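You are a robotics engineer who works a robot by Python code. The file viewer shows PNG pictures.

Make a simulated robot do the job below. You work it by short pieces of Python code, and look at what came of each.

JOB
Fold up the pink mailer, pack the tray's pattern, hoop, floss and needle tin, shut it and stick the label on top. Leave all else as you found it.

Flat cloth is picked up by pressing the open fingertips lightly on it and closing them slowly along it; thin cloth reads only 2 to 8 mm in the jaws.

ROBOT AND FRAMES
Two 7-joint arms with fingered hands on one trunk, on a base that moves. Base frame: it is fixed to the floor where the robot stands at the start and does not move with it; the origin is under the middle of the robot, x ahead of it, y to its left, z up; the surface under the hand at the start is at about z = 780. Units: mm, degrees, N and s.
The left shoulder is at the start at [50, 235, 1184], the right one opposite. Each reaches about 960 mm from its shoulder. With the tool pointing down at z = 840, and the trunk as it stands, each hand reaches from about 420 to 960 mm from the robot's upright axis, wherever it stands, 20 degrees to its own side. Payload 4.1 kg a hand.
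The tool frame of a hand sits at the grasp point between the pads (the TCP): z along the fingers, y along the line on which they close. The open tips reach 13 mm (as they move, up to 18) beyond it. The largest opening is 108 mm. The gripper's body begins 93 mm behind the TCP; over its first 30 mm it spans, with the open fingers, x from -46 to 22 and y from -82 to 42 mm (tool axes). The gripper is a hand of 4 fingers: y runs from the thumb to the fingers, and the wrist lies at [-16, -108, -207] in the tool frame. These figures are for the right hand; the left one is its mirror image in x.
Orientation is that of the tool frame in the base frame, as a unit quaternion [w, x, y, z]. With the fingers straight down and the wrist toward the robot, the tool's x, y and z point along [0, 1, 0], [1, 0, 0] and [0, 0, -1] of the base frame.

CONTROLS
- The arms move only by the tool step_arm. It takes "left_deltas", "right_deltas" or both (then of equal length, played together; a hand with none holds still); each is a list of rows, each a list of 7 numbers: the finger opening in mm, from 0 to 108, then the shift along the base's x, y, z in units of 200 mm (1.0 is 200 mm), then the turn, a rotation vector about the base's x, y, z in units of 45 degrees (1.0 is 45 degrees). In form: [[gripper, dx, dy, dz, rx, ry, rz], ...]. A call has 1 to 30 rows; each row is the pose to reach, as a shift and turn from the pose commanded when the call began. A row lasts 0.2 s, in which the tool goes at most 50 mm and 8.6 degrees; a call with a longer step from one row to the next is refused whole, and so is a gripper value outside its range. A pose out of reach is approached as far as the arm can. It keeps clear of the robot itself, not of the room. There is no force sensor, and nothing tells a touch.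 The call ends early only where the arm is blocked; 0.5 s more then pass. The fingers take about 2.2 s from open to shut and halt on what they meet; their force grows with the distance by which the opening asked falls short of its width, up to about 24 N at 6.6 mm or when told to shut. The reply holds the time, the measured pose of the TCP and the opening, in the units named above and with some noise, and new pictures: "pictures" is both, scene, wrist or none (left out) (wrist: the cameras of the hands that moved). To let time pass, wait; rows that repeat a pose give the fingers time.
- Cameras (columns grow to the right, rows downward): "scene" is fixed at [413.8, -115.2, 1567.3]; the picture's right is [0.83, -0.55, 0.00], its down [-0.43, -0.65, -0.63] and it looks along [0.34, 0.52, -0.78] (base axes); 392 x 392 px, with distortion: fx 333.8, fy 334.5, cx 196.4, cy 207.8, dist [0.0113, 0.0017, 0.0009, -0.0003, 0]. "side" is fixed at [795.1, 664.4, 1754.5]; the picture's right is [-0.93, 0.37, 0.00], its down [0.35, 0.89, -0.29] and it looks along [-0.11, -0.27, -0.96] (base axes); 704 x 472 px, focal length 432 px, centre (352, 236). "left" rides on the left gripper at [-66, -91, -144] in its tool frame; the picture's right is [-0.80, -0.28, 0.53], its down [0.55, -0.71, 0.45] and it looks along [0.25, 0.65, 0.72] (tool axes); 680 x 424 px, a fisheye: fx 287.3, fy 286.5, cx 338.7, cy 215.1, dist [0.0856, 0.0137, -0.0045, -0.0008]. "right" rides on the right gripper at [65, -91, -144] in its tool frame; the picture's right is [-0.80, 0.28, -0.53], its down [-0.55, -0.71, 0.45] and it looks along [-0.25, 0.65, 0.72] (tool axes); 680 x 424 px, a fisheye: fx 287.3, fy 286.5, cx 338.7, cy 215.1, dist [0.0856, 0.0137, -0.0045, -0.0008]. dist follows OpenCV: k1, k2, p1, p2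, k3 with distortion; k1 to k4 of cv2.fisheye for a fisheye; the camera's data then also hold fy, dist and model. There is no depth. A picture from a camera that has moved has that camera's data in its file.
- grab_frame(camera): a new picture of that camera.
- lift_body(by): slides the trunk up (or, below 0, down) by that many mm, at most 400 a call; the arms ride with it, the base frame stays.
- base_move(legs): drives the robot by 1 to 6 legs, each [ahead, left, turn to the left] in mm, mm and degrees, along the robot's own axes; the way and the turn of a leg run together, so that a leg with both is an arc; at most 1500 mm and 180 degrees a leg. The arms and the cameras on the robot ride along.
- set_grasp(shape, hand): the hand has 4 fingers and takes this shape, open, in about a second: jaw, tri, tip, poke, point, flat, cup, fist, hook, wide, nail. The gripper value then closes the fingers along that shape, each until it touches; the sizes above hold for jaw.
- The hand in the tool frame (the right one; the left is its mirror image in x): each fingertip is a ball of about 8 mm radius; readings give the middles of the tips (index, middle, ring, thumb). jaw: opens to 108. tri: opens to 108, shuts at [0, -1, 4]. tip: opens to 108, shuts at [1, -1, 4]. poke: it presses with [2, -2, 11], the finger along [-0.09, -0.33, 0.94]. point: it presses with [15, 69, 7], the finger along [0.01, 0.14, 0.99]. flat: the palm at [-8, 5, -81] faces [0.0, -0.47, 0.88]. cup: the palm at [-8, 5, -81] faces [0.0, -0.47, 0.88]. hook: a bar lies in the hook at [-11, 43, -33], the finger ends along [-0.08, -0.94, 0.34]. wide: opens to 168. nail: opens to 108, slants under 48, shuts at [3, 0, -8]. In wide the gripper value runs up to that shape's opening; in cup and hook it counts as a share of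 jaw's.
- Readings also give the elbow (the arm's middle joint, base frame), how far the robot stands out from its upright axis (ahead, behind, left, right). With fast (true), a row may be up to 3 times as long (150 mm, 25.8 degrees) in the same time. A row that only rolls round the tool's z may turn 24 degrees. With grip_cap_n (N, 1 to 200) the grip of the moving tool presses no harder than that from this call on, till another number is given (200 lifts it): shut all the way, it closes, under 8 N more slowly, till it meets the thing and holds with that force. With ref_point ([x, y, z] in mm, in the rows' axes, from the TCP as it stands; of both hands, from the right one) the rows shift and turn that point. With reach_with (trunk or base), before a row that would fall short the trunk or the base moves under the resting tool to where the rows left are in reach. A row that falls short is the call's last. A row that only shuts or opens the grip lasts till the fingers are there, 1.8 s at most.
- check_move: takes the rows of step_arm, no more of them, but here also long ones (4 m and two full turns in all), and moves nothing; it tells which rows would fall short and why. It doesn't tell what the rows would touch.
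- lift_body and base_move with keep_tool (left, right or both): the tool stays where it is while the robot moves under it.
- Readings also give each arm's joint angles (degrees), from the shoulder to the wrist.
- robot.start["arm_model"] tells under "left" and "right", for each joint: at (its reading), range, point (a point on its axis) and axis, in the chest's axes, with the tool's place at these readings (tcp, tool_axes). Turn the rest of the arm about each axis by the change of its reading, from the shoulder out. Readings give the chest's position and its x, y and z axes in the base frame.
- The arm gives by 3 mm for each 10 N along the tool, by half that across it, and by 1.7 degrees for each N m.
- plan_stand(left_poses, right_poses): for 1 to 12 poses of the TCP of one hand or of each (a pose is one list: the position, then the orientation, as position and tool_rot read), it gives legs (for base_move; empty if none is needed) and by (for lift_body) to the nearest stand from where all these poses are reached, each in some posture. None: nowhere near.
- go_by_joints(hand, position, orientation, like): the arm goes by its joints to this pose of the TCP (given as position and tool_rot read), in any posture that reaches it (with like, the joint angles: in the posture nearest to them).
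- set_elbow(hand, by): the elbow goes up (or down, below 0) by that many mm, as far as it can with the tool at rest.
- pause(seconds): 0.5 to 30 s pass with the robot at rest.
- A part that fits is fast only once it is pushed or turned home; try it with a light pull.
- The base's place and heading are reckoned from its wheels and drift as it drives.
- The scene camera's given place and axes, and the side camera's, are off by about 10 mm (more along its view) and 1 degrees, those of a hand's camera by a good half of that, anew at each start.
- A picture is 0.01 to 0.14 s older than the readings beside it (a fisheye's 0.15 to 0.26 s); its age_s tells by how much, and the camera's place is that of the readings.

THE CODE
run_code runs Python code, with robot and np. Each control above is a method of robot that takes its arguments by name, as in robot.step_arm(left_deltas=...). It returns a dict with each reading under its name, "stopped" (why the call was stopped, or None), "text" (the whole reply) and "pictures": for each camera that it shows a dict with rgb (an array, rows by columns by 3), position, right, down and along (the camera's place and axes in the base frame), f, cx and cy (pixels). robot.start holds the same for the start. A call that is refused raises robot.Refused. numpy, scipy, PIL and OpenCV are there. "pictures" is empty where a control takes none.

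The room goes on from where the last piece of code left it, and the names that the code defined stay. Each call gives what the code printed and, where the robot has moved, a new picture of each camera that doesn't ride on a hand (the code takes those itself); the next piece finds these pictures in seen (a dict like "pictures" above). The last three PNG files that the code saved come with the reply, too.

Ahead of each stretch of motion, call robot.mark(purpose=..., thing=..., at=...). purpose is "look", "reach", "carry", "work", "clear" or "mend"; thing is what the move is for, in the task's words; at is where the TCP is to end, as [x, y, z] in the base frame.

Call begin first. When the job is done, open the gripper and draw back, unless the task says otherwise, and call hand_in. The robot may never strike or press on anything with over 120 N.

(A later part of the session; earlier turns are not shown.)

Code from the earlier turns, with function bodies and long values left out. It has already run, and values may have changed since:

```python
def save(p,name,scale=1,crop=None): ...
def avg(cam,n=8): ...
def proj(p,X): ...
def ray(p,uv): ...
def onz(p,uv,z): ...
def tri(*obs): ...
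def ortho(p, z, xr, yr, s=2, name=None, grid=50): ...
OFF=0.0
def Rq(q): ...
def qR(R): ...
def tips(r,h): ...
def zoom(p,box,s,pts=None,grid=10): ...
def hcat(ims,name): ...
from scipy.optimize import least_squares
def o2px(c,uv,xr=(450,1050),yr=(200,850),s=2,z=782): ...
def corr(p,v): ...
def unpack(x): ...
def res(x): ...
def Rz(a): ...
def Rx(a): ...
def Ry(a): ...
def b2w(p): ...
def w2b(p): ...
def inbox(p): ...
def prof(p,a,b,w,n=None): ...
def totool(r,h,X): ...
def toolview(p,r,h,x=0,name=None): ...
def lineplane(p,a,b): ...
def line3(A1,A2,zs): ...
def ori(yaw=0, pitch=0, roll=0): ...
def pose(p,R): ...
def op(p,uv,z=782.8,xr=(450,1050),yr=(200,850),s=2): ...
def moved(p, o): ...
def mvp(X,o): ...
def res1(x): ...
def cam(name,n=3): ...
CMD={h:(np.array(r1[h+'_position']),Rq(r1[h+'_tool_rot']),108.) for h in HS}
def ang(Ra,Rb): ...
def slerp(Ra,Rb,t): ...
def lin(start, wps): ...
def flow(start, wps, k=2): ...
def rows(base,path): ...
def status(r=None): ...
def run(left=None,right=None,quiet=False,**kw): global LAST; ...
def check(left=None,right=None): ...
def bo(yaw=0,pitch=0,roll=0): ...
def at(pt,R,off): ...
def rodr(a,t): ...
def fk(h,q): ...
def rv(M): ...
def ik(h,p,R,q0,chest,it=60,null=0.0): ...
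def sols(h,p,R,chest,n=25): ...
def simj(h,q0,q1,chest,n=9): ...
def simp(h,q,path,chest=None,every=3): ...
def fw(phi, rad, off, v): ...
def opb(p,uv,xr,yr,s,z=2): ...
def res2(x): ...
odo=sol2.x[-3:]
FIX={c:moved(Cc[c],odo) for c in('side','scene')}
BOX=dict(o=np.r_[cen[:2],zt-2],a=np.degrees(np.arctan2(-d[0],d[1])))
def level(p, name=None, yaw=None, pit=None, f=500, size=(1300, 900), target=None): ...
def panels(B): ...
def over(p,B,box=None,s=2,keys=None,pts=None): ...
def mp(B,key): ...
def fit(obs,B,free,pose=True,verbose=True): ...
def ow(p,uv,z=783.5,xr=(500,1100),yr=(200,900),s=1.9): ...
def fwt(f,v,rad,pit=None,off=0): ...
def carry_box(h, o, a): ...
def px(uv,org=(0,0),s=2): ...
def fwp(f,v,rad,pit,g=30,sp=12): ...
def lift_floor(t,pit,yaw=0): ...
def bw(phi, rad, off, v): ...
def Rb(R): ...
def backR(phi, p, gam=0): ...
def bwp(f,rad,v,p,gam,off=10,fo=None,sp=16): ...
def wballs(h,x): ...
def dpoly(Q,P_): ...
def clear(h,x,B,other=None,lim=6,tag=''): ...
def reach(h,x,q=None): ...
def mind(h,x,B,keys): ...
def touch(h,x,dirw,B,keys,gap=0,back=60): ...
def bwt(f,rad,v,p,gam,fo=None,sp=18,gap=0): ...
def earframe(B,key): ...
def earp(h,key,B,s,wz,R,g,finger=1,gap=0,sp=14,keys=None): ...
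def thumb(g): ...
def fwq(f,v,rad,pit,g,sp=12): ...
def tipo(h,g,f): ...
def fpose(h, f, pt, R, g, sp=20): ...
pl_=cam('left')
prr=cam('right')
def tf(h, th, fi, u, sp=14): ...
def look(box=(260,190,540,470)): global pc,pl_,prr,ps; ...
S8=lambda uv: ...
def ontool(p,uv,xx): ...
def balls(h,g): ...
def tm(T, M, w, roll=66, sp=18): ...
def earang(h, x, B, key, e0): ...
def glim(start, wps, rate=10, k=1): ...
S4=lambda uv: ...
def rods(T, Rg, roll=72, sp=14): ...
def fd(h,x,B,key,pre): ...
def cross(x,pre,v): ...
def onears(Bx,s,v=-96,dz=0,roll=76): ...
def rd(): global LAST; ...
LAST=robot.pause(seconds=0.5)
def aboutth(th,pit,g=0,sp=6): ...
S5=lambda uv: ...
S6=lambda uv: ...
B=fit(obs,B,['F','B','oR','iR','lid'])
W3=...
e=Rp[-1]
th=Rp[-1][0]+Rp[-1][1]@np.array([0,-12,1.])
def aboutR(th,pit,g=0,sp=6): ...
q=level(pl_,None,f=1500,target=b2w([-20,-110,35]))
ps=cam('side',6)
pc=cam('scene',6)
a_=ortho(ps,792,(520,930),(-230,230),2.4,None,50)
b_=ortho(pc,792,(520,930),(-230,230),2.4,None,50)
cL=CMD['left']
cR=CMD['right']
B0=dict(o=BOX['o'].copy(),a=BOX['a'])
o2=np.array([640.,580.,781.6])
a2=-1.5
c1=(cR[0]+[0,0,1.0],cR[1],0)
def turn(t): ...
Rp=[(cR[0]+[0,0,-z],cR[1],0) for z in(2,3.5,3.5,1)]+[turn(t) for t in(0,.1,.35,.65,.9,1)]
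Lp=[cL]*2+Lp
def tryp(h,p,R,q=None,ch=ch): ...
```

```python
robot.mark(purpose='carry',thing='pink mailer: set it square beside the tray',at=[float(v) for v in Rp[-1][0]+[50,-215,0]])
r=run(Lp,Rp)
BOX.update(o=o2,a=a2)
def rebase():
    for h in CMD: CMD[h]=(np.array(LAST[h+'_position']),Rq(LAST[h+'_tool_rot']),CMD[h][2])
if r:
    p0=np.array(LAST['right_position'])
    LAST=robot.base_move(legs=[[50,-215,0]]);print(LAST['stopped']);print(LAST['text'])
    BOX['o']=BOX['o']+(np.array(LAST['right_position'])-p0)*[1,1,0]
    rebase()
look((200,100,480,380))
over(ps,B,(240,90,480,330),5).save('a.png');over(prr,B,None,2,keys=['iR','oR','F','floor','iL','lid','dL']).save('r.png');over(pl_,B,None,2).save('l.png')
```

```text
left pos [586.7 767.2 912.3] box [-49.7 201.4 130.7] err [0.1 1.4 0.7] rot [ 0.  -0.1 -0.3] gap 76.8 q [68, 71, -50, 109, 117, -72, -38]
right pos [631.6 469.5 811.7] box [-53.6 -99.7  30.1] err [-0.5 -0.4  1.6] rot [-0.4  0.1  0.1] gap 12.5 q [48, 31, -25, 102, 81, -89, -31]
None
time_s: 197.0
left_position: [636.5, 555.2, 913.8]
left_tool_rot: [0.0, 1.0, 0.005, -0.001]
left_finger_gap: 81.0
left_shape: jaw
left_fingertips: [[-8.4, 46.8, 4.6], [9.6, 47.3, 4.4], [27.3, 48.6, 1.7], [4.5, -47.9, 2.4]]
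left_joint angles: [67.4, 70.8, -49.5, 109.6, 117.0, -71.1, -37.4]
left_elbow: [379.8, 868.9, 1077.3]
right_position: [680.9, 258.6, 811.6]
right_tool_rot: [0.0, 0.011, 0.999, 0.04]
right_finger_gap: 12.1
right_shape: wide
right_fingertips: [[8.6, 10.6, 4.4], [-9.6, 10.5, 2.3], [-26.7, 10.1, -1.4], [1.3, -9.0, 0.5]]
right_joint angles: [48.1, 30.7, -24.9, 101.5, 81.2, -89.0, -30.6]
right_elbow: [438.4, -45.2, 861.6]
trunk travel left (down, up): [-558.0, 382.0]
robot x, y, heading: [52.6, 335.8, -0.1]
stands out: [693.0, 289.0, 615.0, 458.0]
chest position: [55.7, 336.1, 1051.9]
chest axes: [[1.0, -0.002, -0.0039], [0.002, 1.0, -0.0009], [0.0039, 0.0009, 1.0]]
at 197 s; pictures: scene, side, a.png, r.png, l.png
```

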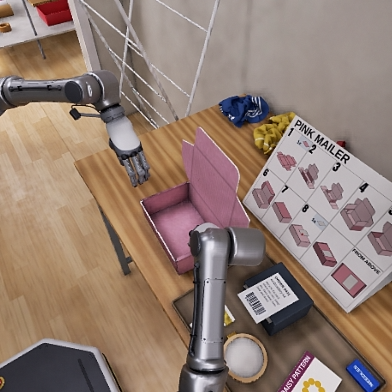

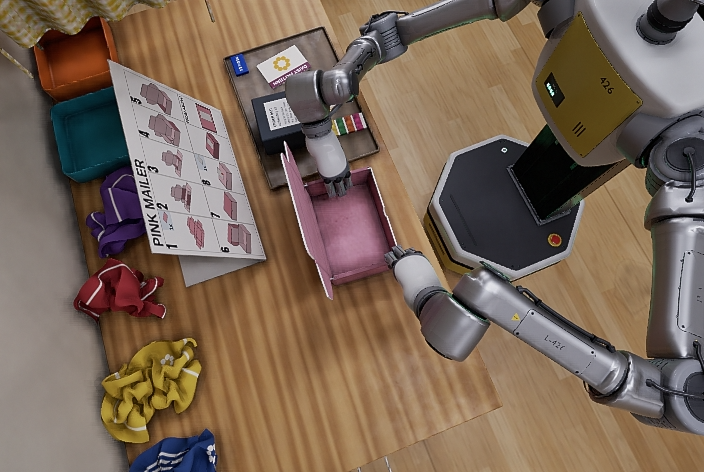

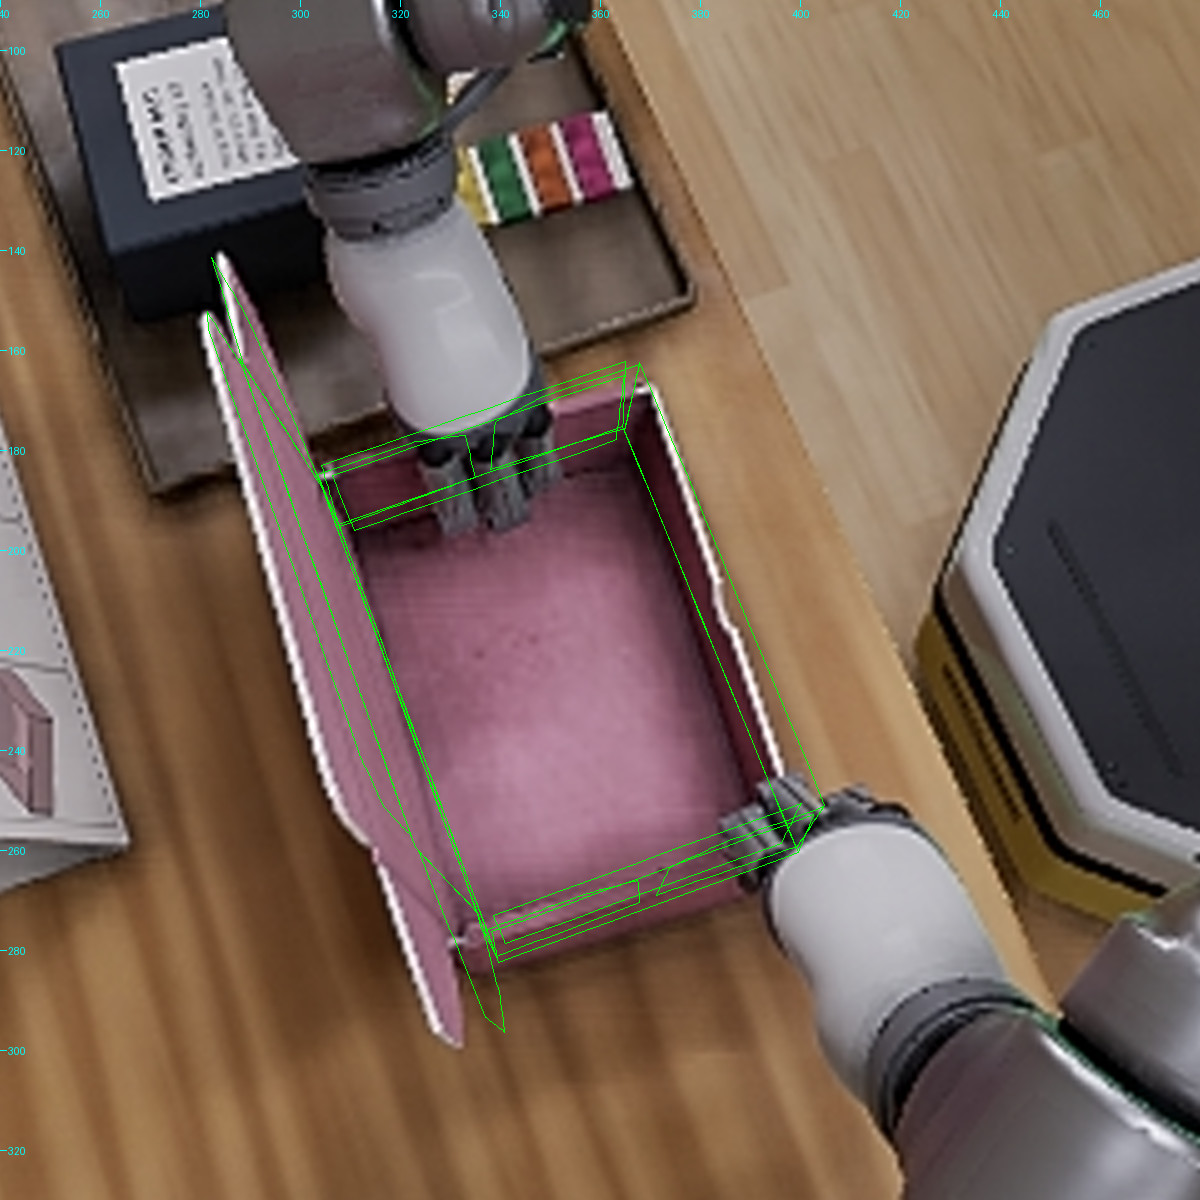

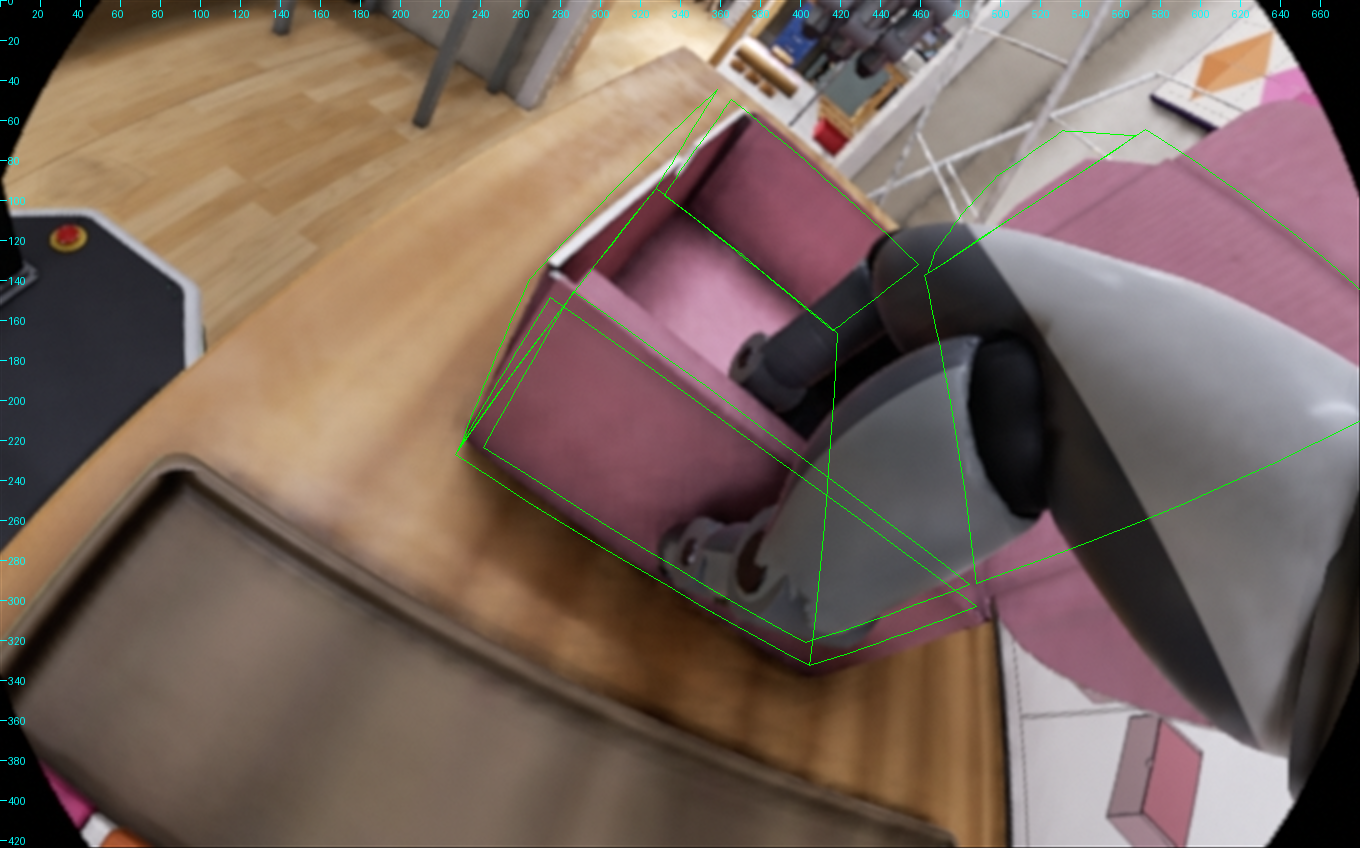

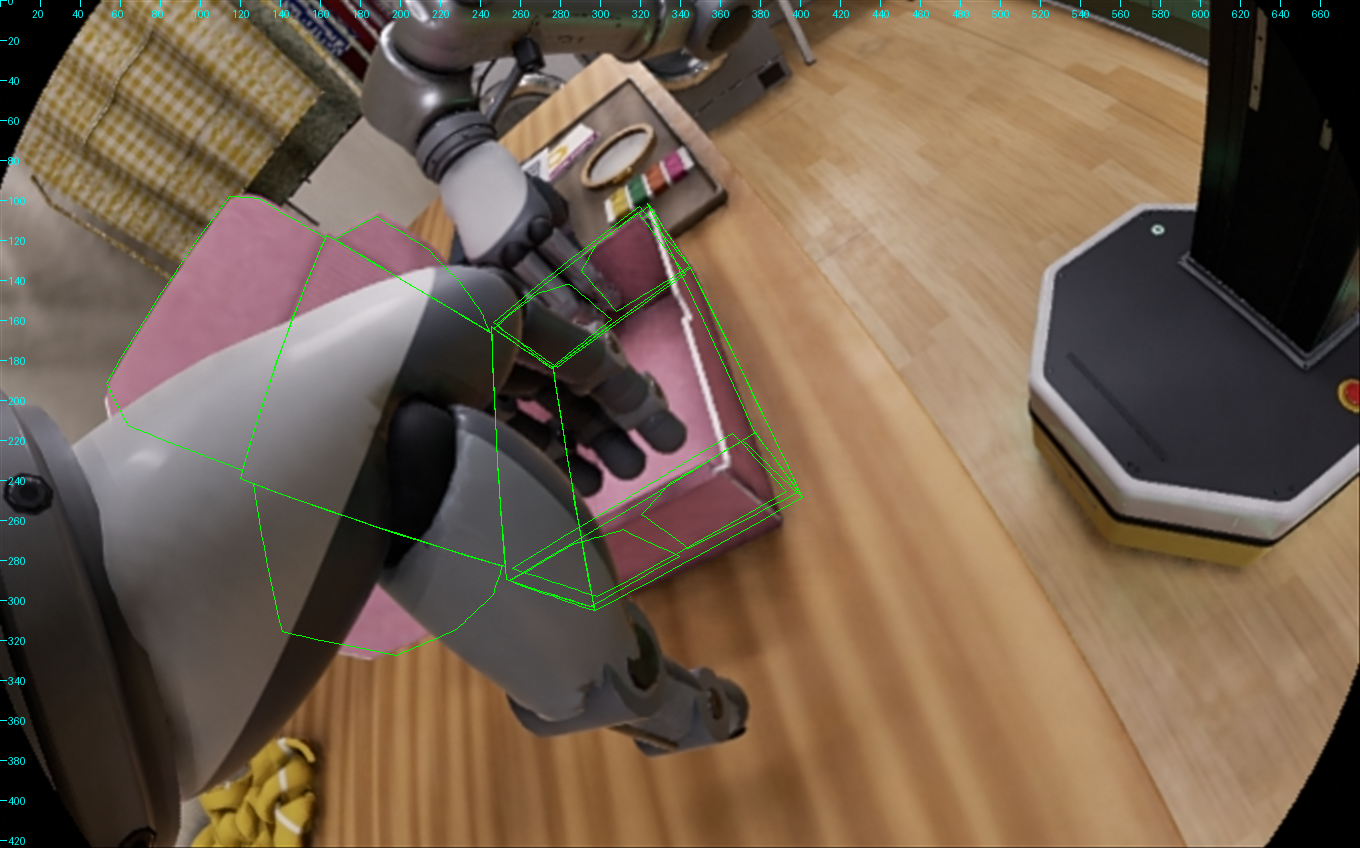

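```python
def shifted(p,d,piv=np.array([680,300,0.])):
    q=dict(p);R=Rz(d[2]);q['position']=piv+R@(p['position']-piv)+[d[0],d[1],0]
    for k in('right','down','along'):q[k]=R@p[k]
    return q
S5=lambda uv:px(uv,(240,90),5)
ob_s=[(('F',1),(651,384)),(('B',1),(324,473)),(('B',2),(452,940)),(('oL',3),(468,975)),(('dR',4),(221,252)),(('dL',4),(437,1033)),('T',(694,293))]
ob_r=[(('F',1),(549,263)),(('F',2),(743,113)),(('oR',0),(467,440)),(('oR',3),(808,678)),('T',(178,457)),(('iL',1),(680,205))]
ob_l=[(('F',2),(724,466)),(('oL',0),(783,522)),(('F',1),(647,210)),('T',(727,200)),(('dR',4),(378,214))]
def rs(x):
    b=dict(B,F=x[6],B=x[7],lid=x[8]);o=np.r_[x[:2],781.6];R=Rz(x[2]);out=[]
    for p,ob,f in((shifted(ps,x[3:6]),ob_s,S5),(prr,ob_r,px),(pl_,ob_l,px)):
        for k,uv in ob:
            X=x[9:12] if k=='T' else o+R@mp(b,k);out.append((proj(p,X)-f(uv))*np.linalg.norm(X-p['position'])/p['f'])
    return np.r_[np.concatenate(out),x[5]*3]
s=least_squares(rs,np.r_[BOX['o'][:2],BOX['a'],0,0,0,85,85,-3,550,207,800],loss='soft_l1',f_scale=2);print(np.round(s.x,1));print(np.round(rs(s.x),1))
```

```text
[697.  371.5  -5.5   1.6  -2.7  -0.   86.5  87.7  -5.3 554.5 206.2 787. ]
[-1.4 -0.5 -1.  -0.6  0.8 -0.   1.1 -1.1 -0.3  0.8 -0.7 -0.4  1.7  4.6  0.7  0.9  1.3 -3.8  0.  -1.1  0.  -2.9  0.2  2.1  4.5  1.1  1.2 -1.2 -0.5  0.2  0.8
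  0.3 -0.8 -3.8  0.6 -1.1 -0.1]
at 197 s; pictures: none, as the robot has not moved
```

```python
for k in FIX: FIX[k]=shifted(FIX[k],s.x[3:6])
BOX.update(o=np.r_[s.x[:2],781.6],a=s.x[2]);B.update(F=86,B=87,lid=-5)
c=CMD['right']
Rp=[(c[0]+[0,0,0],c[1],12),(c[0]+[0,0,3],c[1],22),(c[0]+[0,0,14],c[1],32)]
Rp+=flow(Rp[-1],[(np.array([682,256,900.]),ori(90,2),55,36),(np.array([680,190,925.]),ori(93),70,42),(np.array([690,-30,925.]),ori(100),108,46),(np.array([696,-116,868.]),ori(102.4),108,36)],1)
for i,x in enumerate(Rp[:9]):clear('right',x,B,CMD['left'],lim=5,tag='%d'%i)
print(len(Rp));check(None,Rp)
robot.mark(purpose='reach',thing='pattern',at=[696,-116,796])
r=run(None,Rp)
look()
over(pl_,B,None,2).save('l.png');save(prr,'r.png',2);over(ps,B,(240,90,480,330),5).save('a.png')
```

```text
0 eFR:itip 3; eBR:mtip 4; oR:ttip 4; iR:itip -1
1 iR:itip 4
2 
3 
4 
5 
6 
7 
8 
16
16 rows: every row is in reach
right fingertips at the last pose, as now bent (base frame): [[684.0, -109.0, 864.0], [702.0, -105.0, 866.0], [720.0, -102.0, 870.0], [697.0, -127.0, 867.0]]
left pos [637.5 555.1 913.3] box [-76.7 177.1 131.7] err [ 1.  -0.1 -0.5] rot [ 0.1  0.  -0. ] gap 81.0 q [68, 71, -49, 110, 117, -71, -37]
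right pos [ 697.3 -116.3  866. ] box [  46.8 -485.6   84.4] err [ 1.3 -0.3 -2. ] rot [ 0.1  0.  -0.1] gap 106.6 q [60, 63, -34, 66, 113, -105, -82]
at 201 s; pictures: scene, side, l.png, r.png, a.png
```

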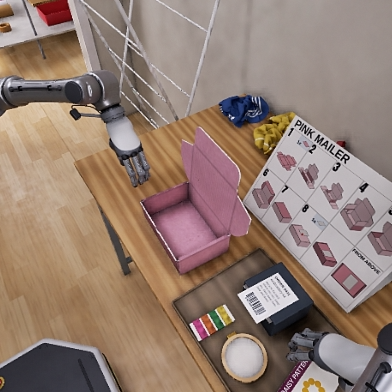

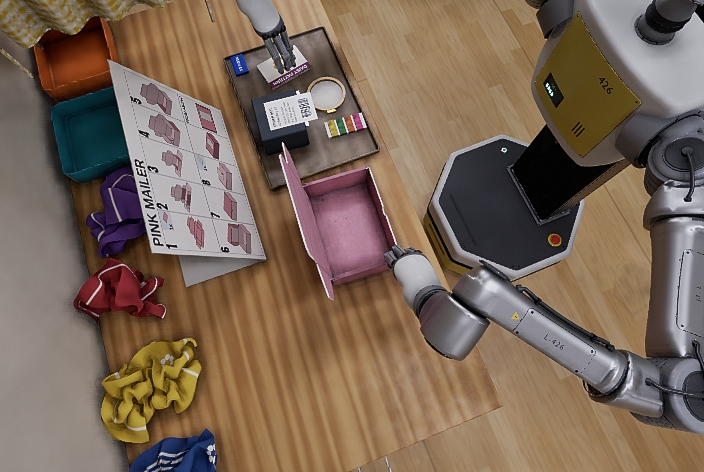

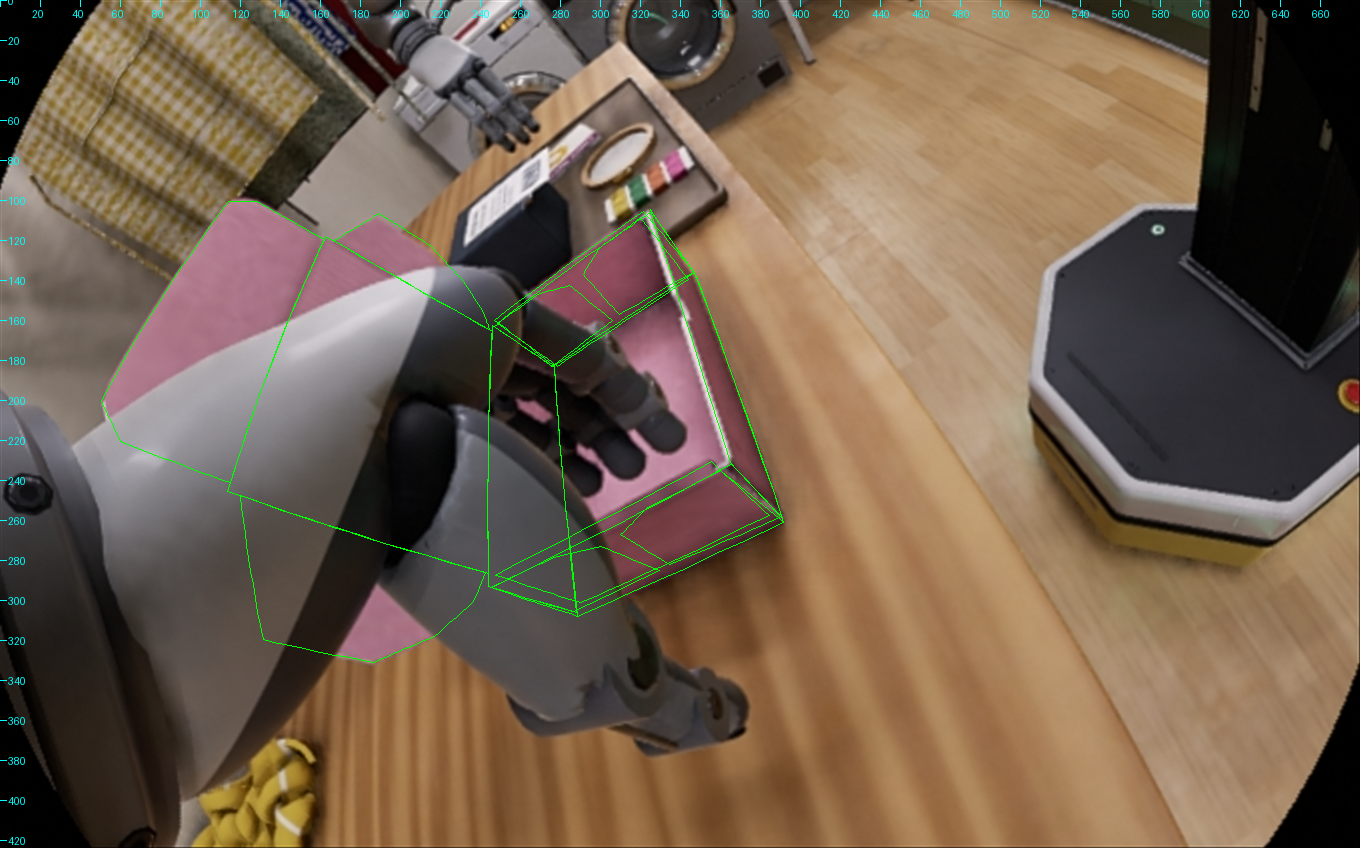

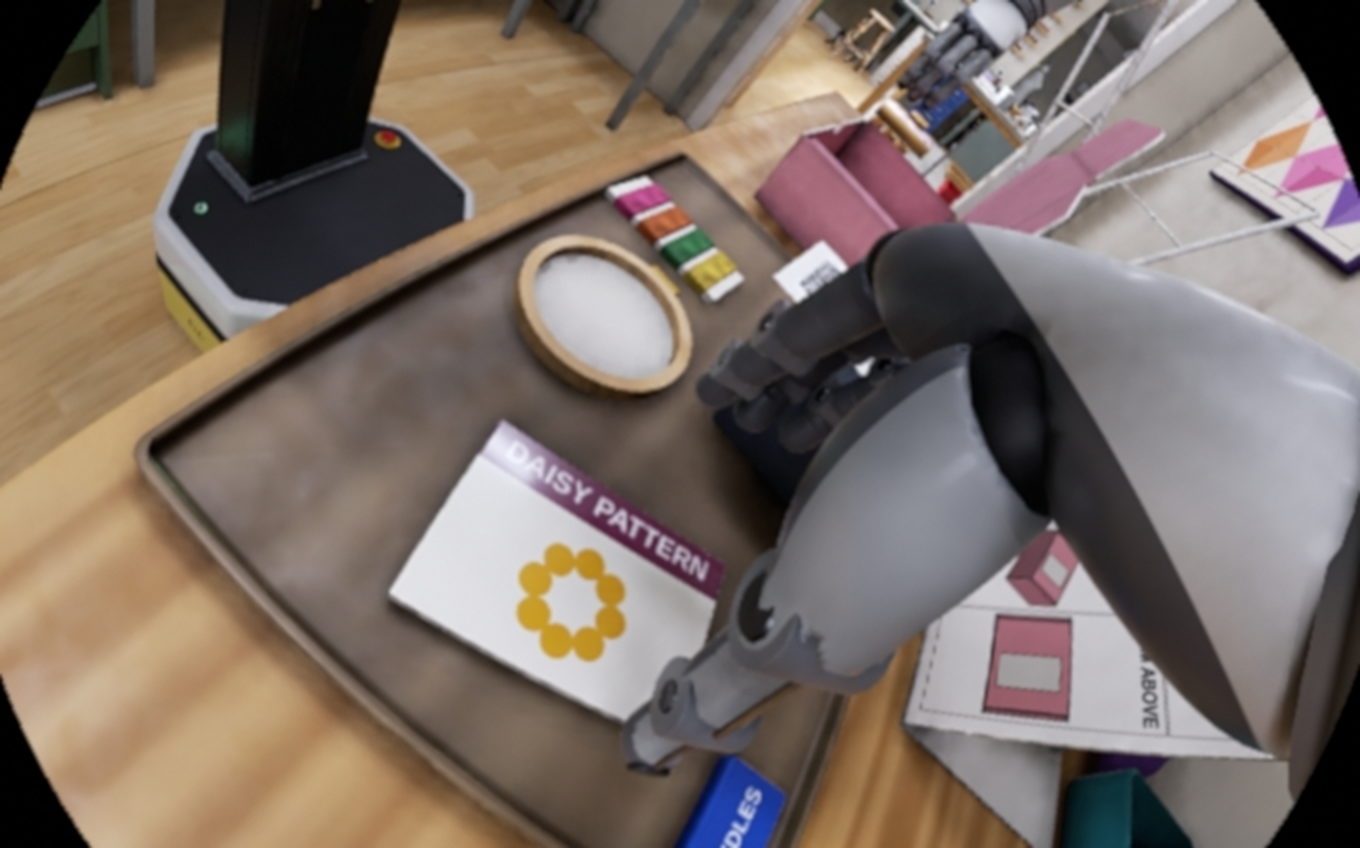

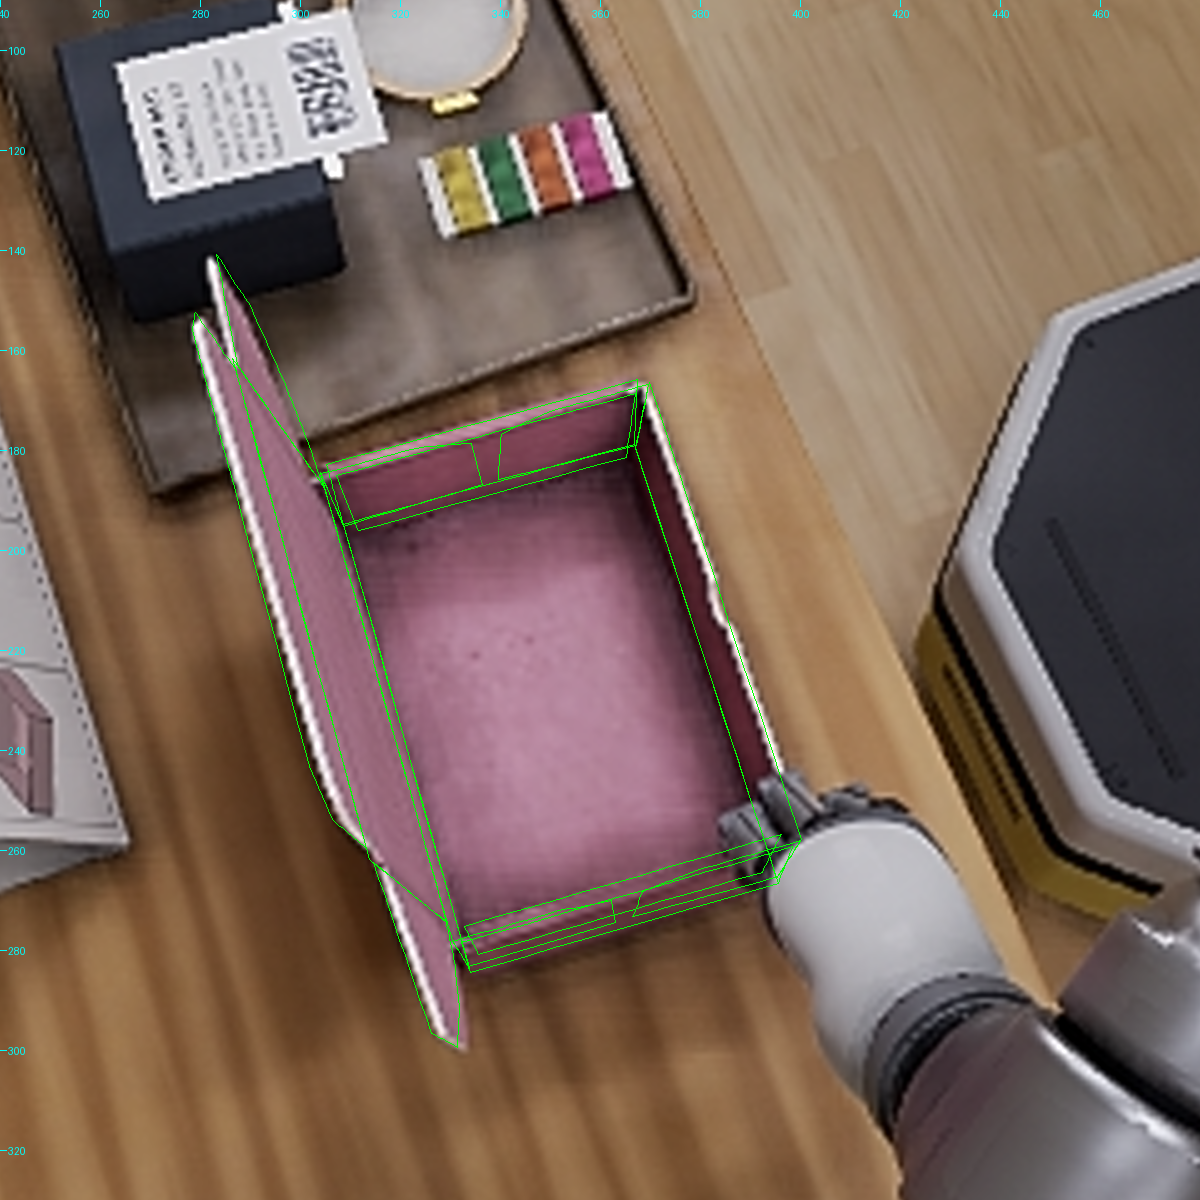

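```python
prr=cam('right',6);ps=cam('side',6);pc=cam('scene',6)
ims=[ortho(p,792,(540,850),(-215,150),3,None,20) for p in(prr,ps,pc)]
for i,n in zip(ims,'abc'): i.save(n+'.png')
```

```text
at 201 s; pictures: a.png, b.png, c.png
```

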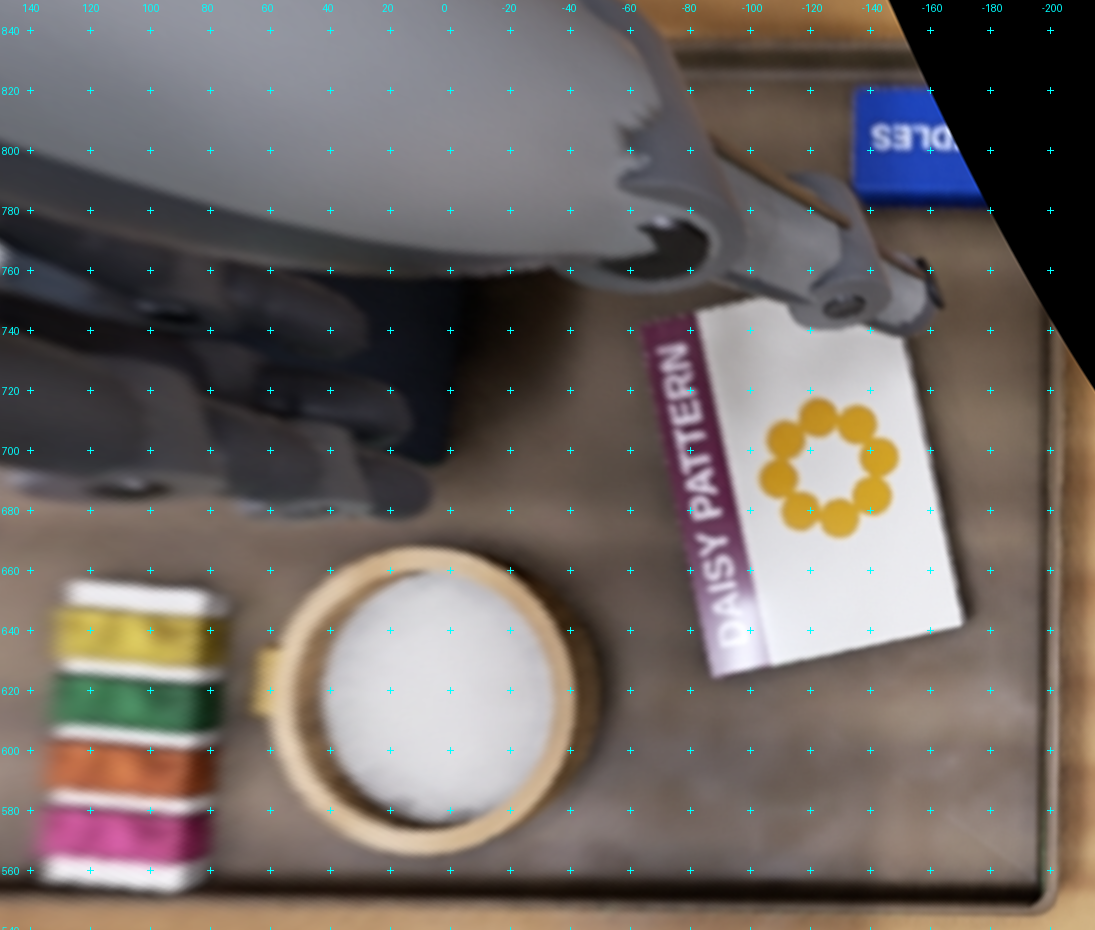

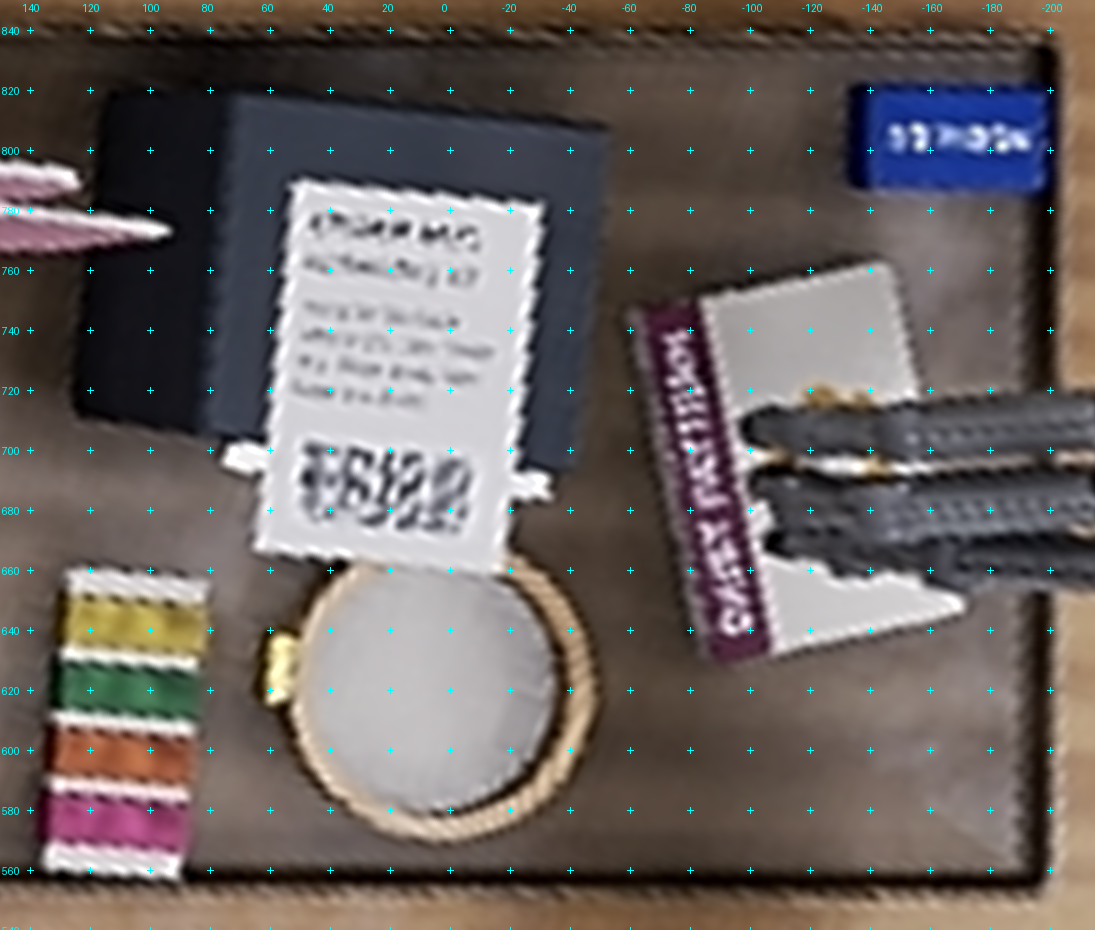

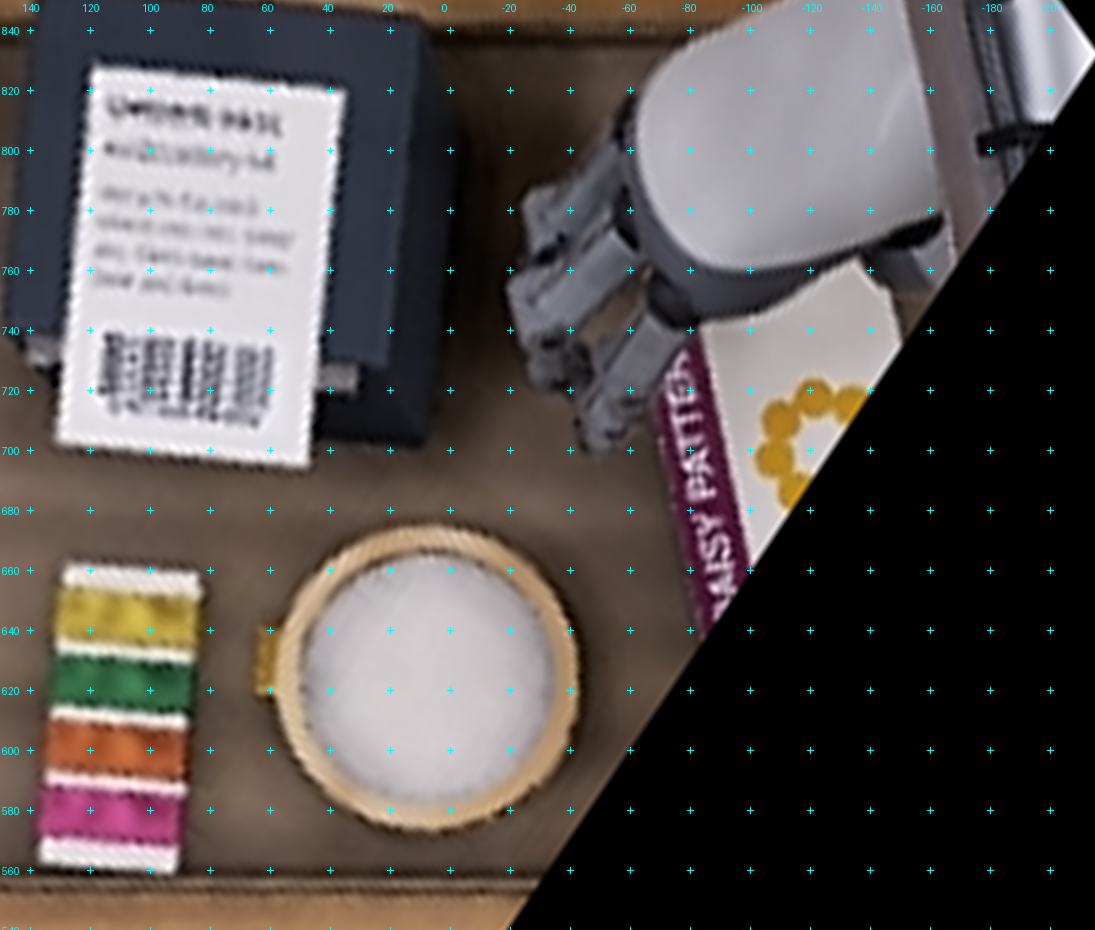

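```python
Rg=ori(101.2,1.0);pg=np.array([689.,-118.,795.6])
Rp=lin(CMD['right'],[(pg+[0,0,16],Rg,106,30),(pg+[0,0,4],Rg,102,12),(pg,Rg,100,5)])
robot.mark(purpose='reach',thing='pattern',at=[float(v) for v in pg])
r=run(None,Rp)
print(np.round(tips(LAST,'right'),1))
prr=cam('right');level(prr,'r.png',f=900,target=pg)
```

```text
left pos [637.4 555.2 913.2] box [-76.8 177.2 131.6] err [ 0.9  0.  -0.6] rot [0. 0. 0.] gap 81.0 q [68, 71, -50, 110, 117, -71, -37]
right pos [ 690.  -119.2  798.1] box [  39.8 -489.2   16.5] err [ 1.  -1.2  2.5] rot [ 0.4 -0.1 -0.2] gap 103.1 q [53, 62, -34, 66, 111, -100, -86]
[[ 671.4  -67.4  794. ]
 [ 687.4  -59.8  794.9]
 [ 706.5  -57.1  799.4]
 [ 708.7 -175.3  793.9]]
at 202 s; pictures: scene, side, r.png
```

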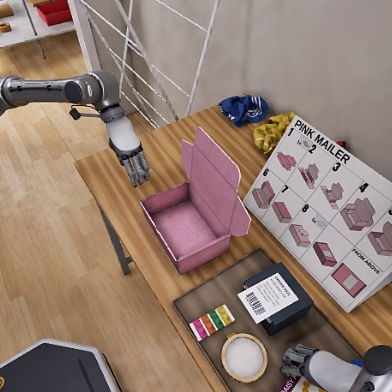

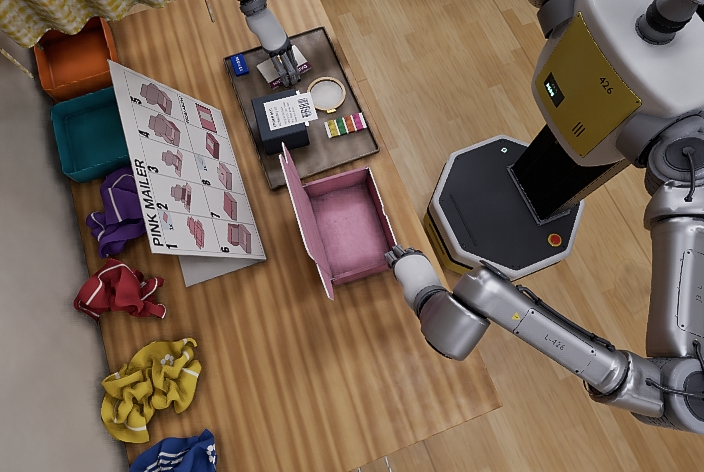

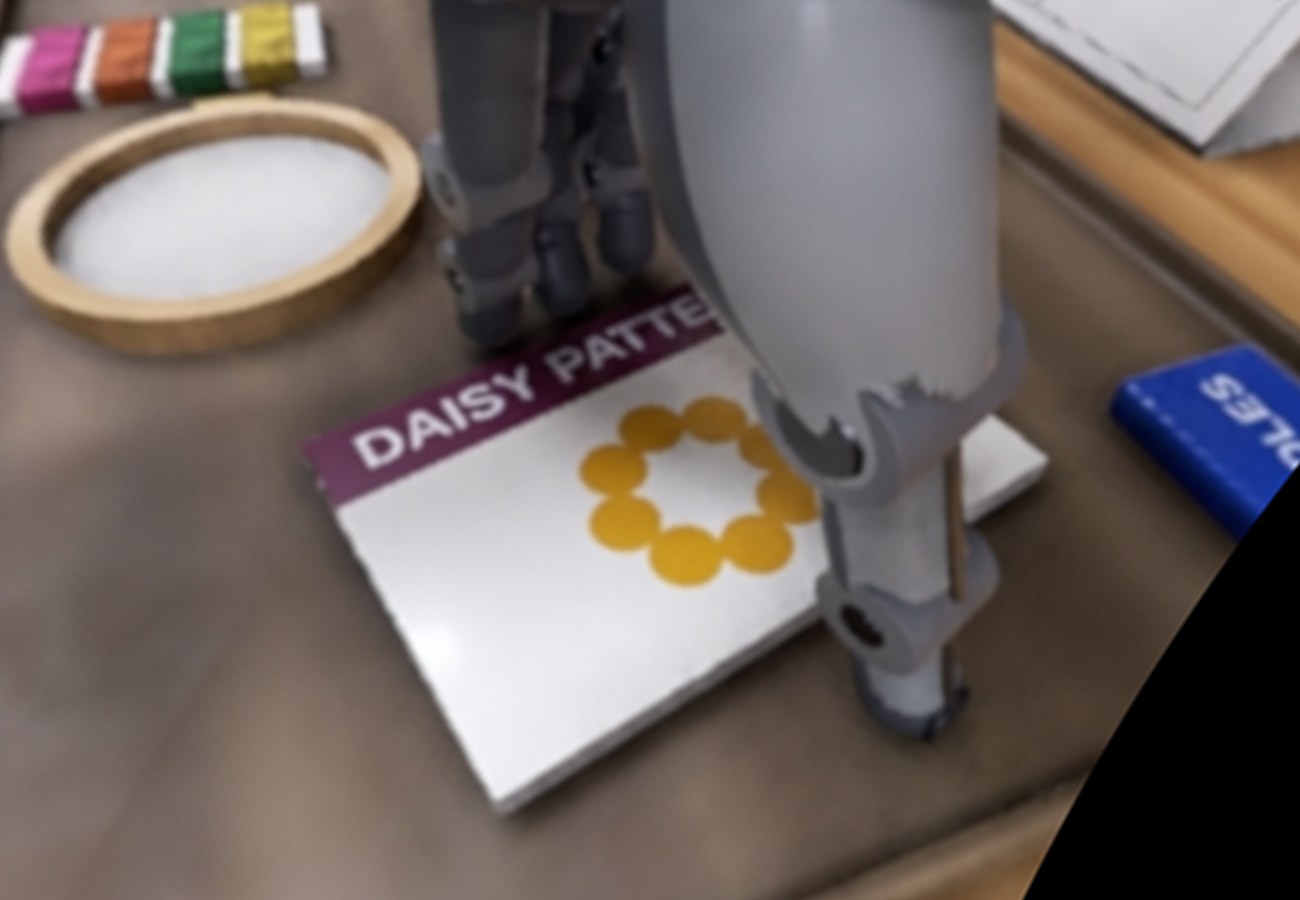

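```python
p1=pg+[0,0,1.3]
robot.mark(purpose='carry',thing='pattern',at=[697,385,800])
r=run(None,[(p1,Rg,92),(p1,Rg,70)],grip_cap_n=10)
print(LAST['right_fingertips'])
Rp=[(p1+[0,0,z],Rg,70) for z in(5,14,32,58)]
r=run(None,Rp)
print(LAST['right_fingertips'])
prr=cam('right');level(prr,'r.png',f=900,target=CMD['right'][0])
```

```text
left pos [637.4 555.4 913. ] box [-76.8 177.3 131.4] err [ 0.9  0.2 -0.8] rot [0. 0. 0.] gap 81.0 q [68, 71, -50, 110, 117, -71, -37]
right pos [ 690.1 -118.2  799.4] box [  39.8 -488.2   17.8] err [ 1.1 -0.2  2.5] rot [-0.1 -0.2 -0.1] gap 101.1 q [53, 62, -34, 66, 111, -100, -86]
[[8.7, 46.7, 7.2], [-9.1, 52.7, 4.7], [-27.4, 53.2, 0.0], [-6.4, -50.2, 3.9]]
left pos [637.6 555.1 913.2] box [-76.6 177.1 131.6] err [ 1.1 -0.1 -0.6] rot [ 0.1  0.  -0. ] gap 81.0 q [68, 71, -49, 110, 117, -71, -37]
right pos [ 688.6 -119.5  852.6] box [  38.5 -489.6   71. ] err [-0.4 -1.5 -2.3] rot [ 0.3 -0.1  0. ] gap 98.3 q [57, 64, -32, 67, 113, -104, -82]
[[8.3, 47.7, 7.3], [-9.0, 52.1, 3.8], [-28.4, 50.9, -0.2], [-5.9, -49.2, 3.9]]
at 204 s; pictures: scene, side, r.png
```

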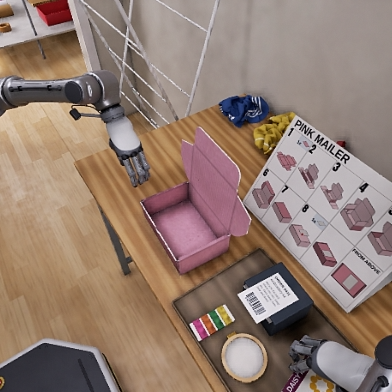

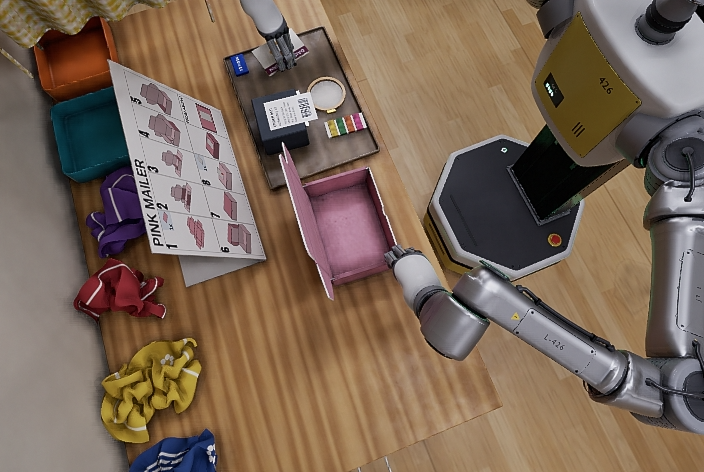

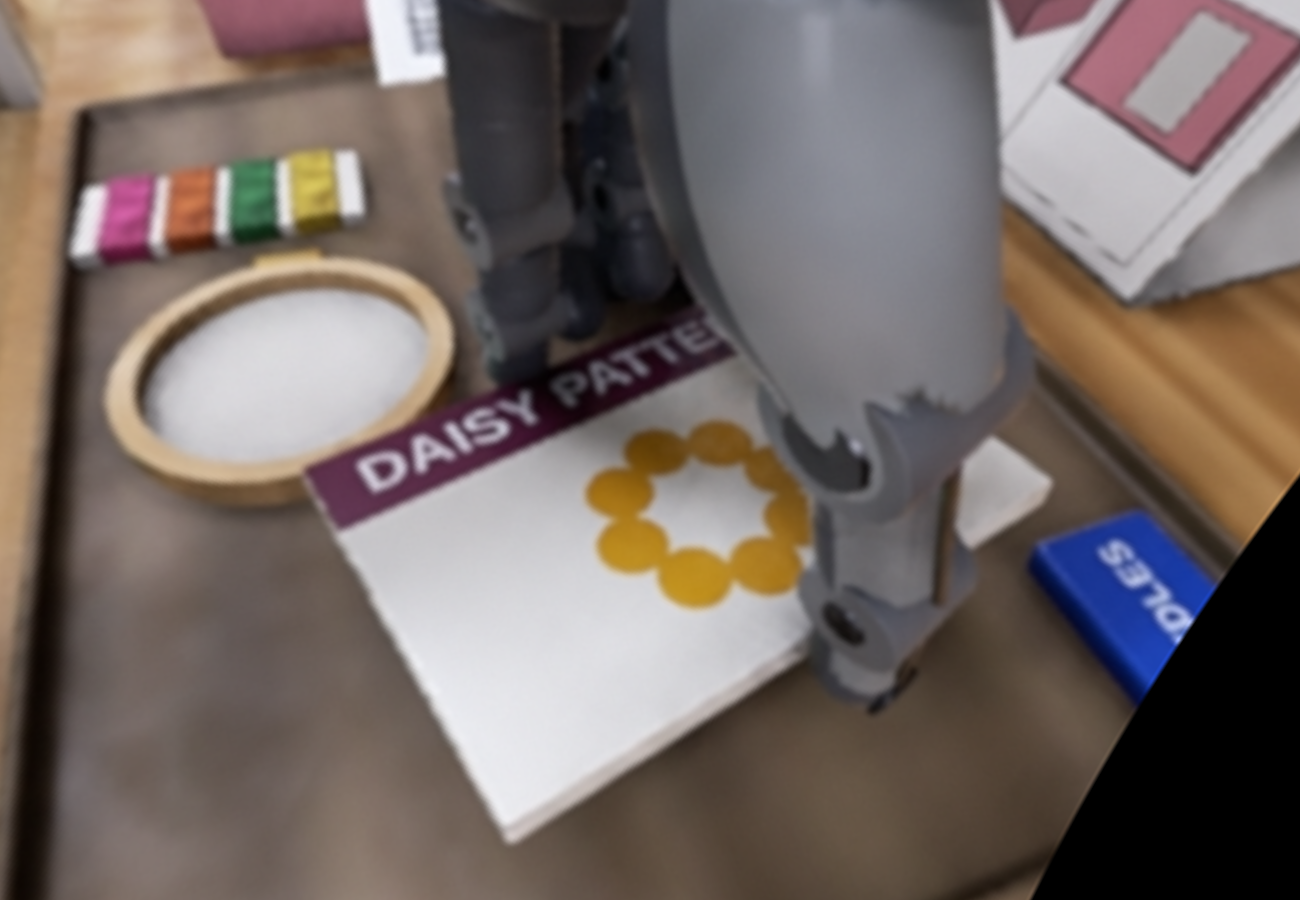

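```python
def bw_(u,v,z): return np.r_[b2w([u,v,0])[:2],z]
Rb=bo(90,1.0)
pl1=bw_(3,-29,800.2)
Rp=flow(CMD['right'],[(np.array([688,-100,905.]),Rg,70,36),(np.array([686,60,925.]),slerp(Rg,Rb,.4),70,44),(bw_(-6,-110,920),Rb,70,44),(bw_(0,-32,895),Rb,70,36),(bw_(3,-29,830),Rb,70,26)],1)
Rp+=lin(Rp[-1],[(pl1+[0,0,8],Rb,70,14),(pl1,Rb,70,5)])
for i,x in enumerate(Rp):
    if i>8: clear('right',(x[0],x[1],100),B,CMD['left'],lim=5,tag='%d'%i)
print(len(Rp));check(None,Rp)
robot.mark(purpose='carry',thing='pattern',at=[float(v) for v in pl1])
r=run(None,Rp)
prr=cam('right');level(prr,'r.png',f=800,target=CMD['right'][0]);pl_=cam('left');level(pl_,'l.png',f=900,target=b2w([0,-20,10]));
```

```text
9 
10 
11 
12 
13 
14 
15 
16 
17 
18 
19 
20 
21
21 rows: every row is in reach
right fingertips at the last pose, as now bent (base frame): [[694.0, 389.0, 794.0], [711.0, 392.0, 797.0], [730.0, 389.0, 801.0], [698.0, 291.0, 795.0]]
left pos [636.4 554.8 913.9] box [-77.8 176.7 132.3] err [-0.1 -0.4  0.1] rot [0. 0. 0.] gap 81.0 q [67, 71, -50, 110, 117, -71, -38]
right pos [696.8 341.7 801.7] box [  2.7 -29.7  20.1] err [-0.4 -0.7  1.5] rot [ 0.4 -0.1  0.2] gap 81.1 q [63, 35, -52, 97, 84, -67, -19]
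at 210 s; pictures: scene, side, r.png, l.png
```

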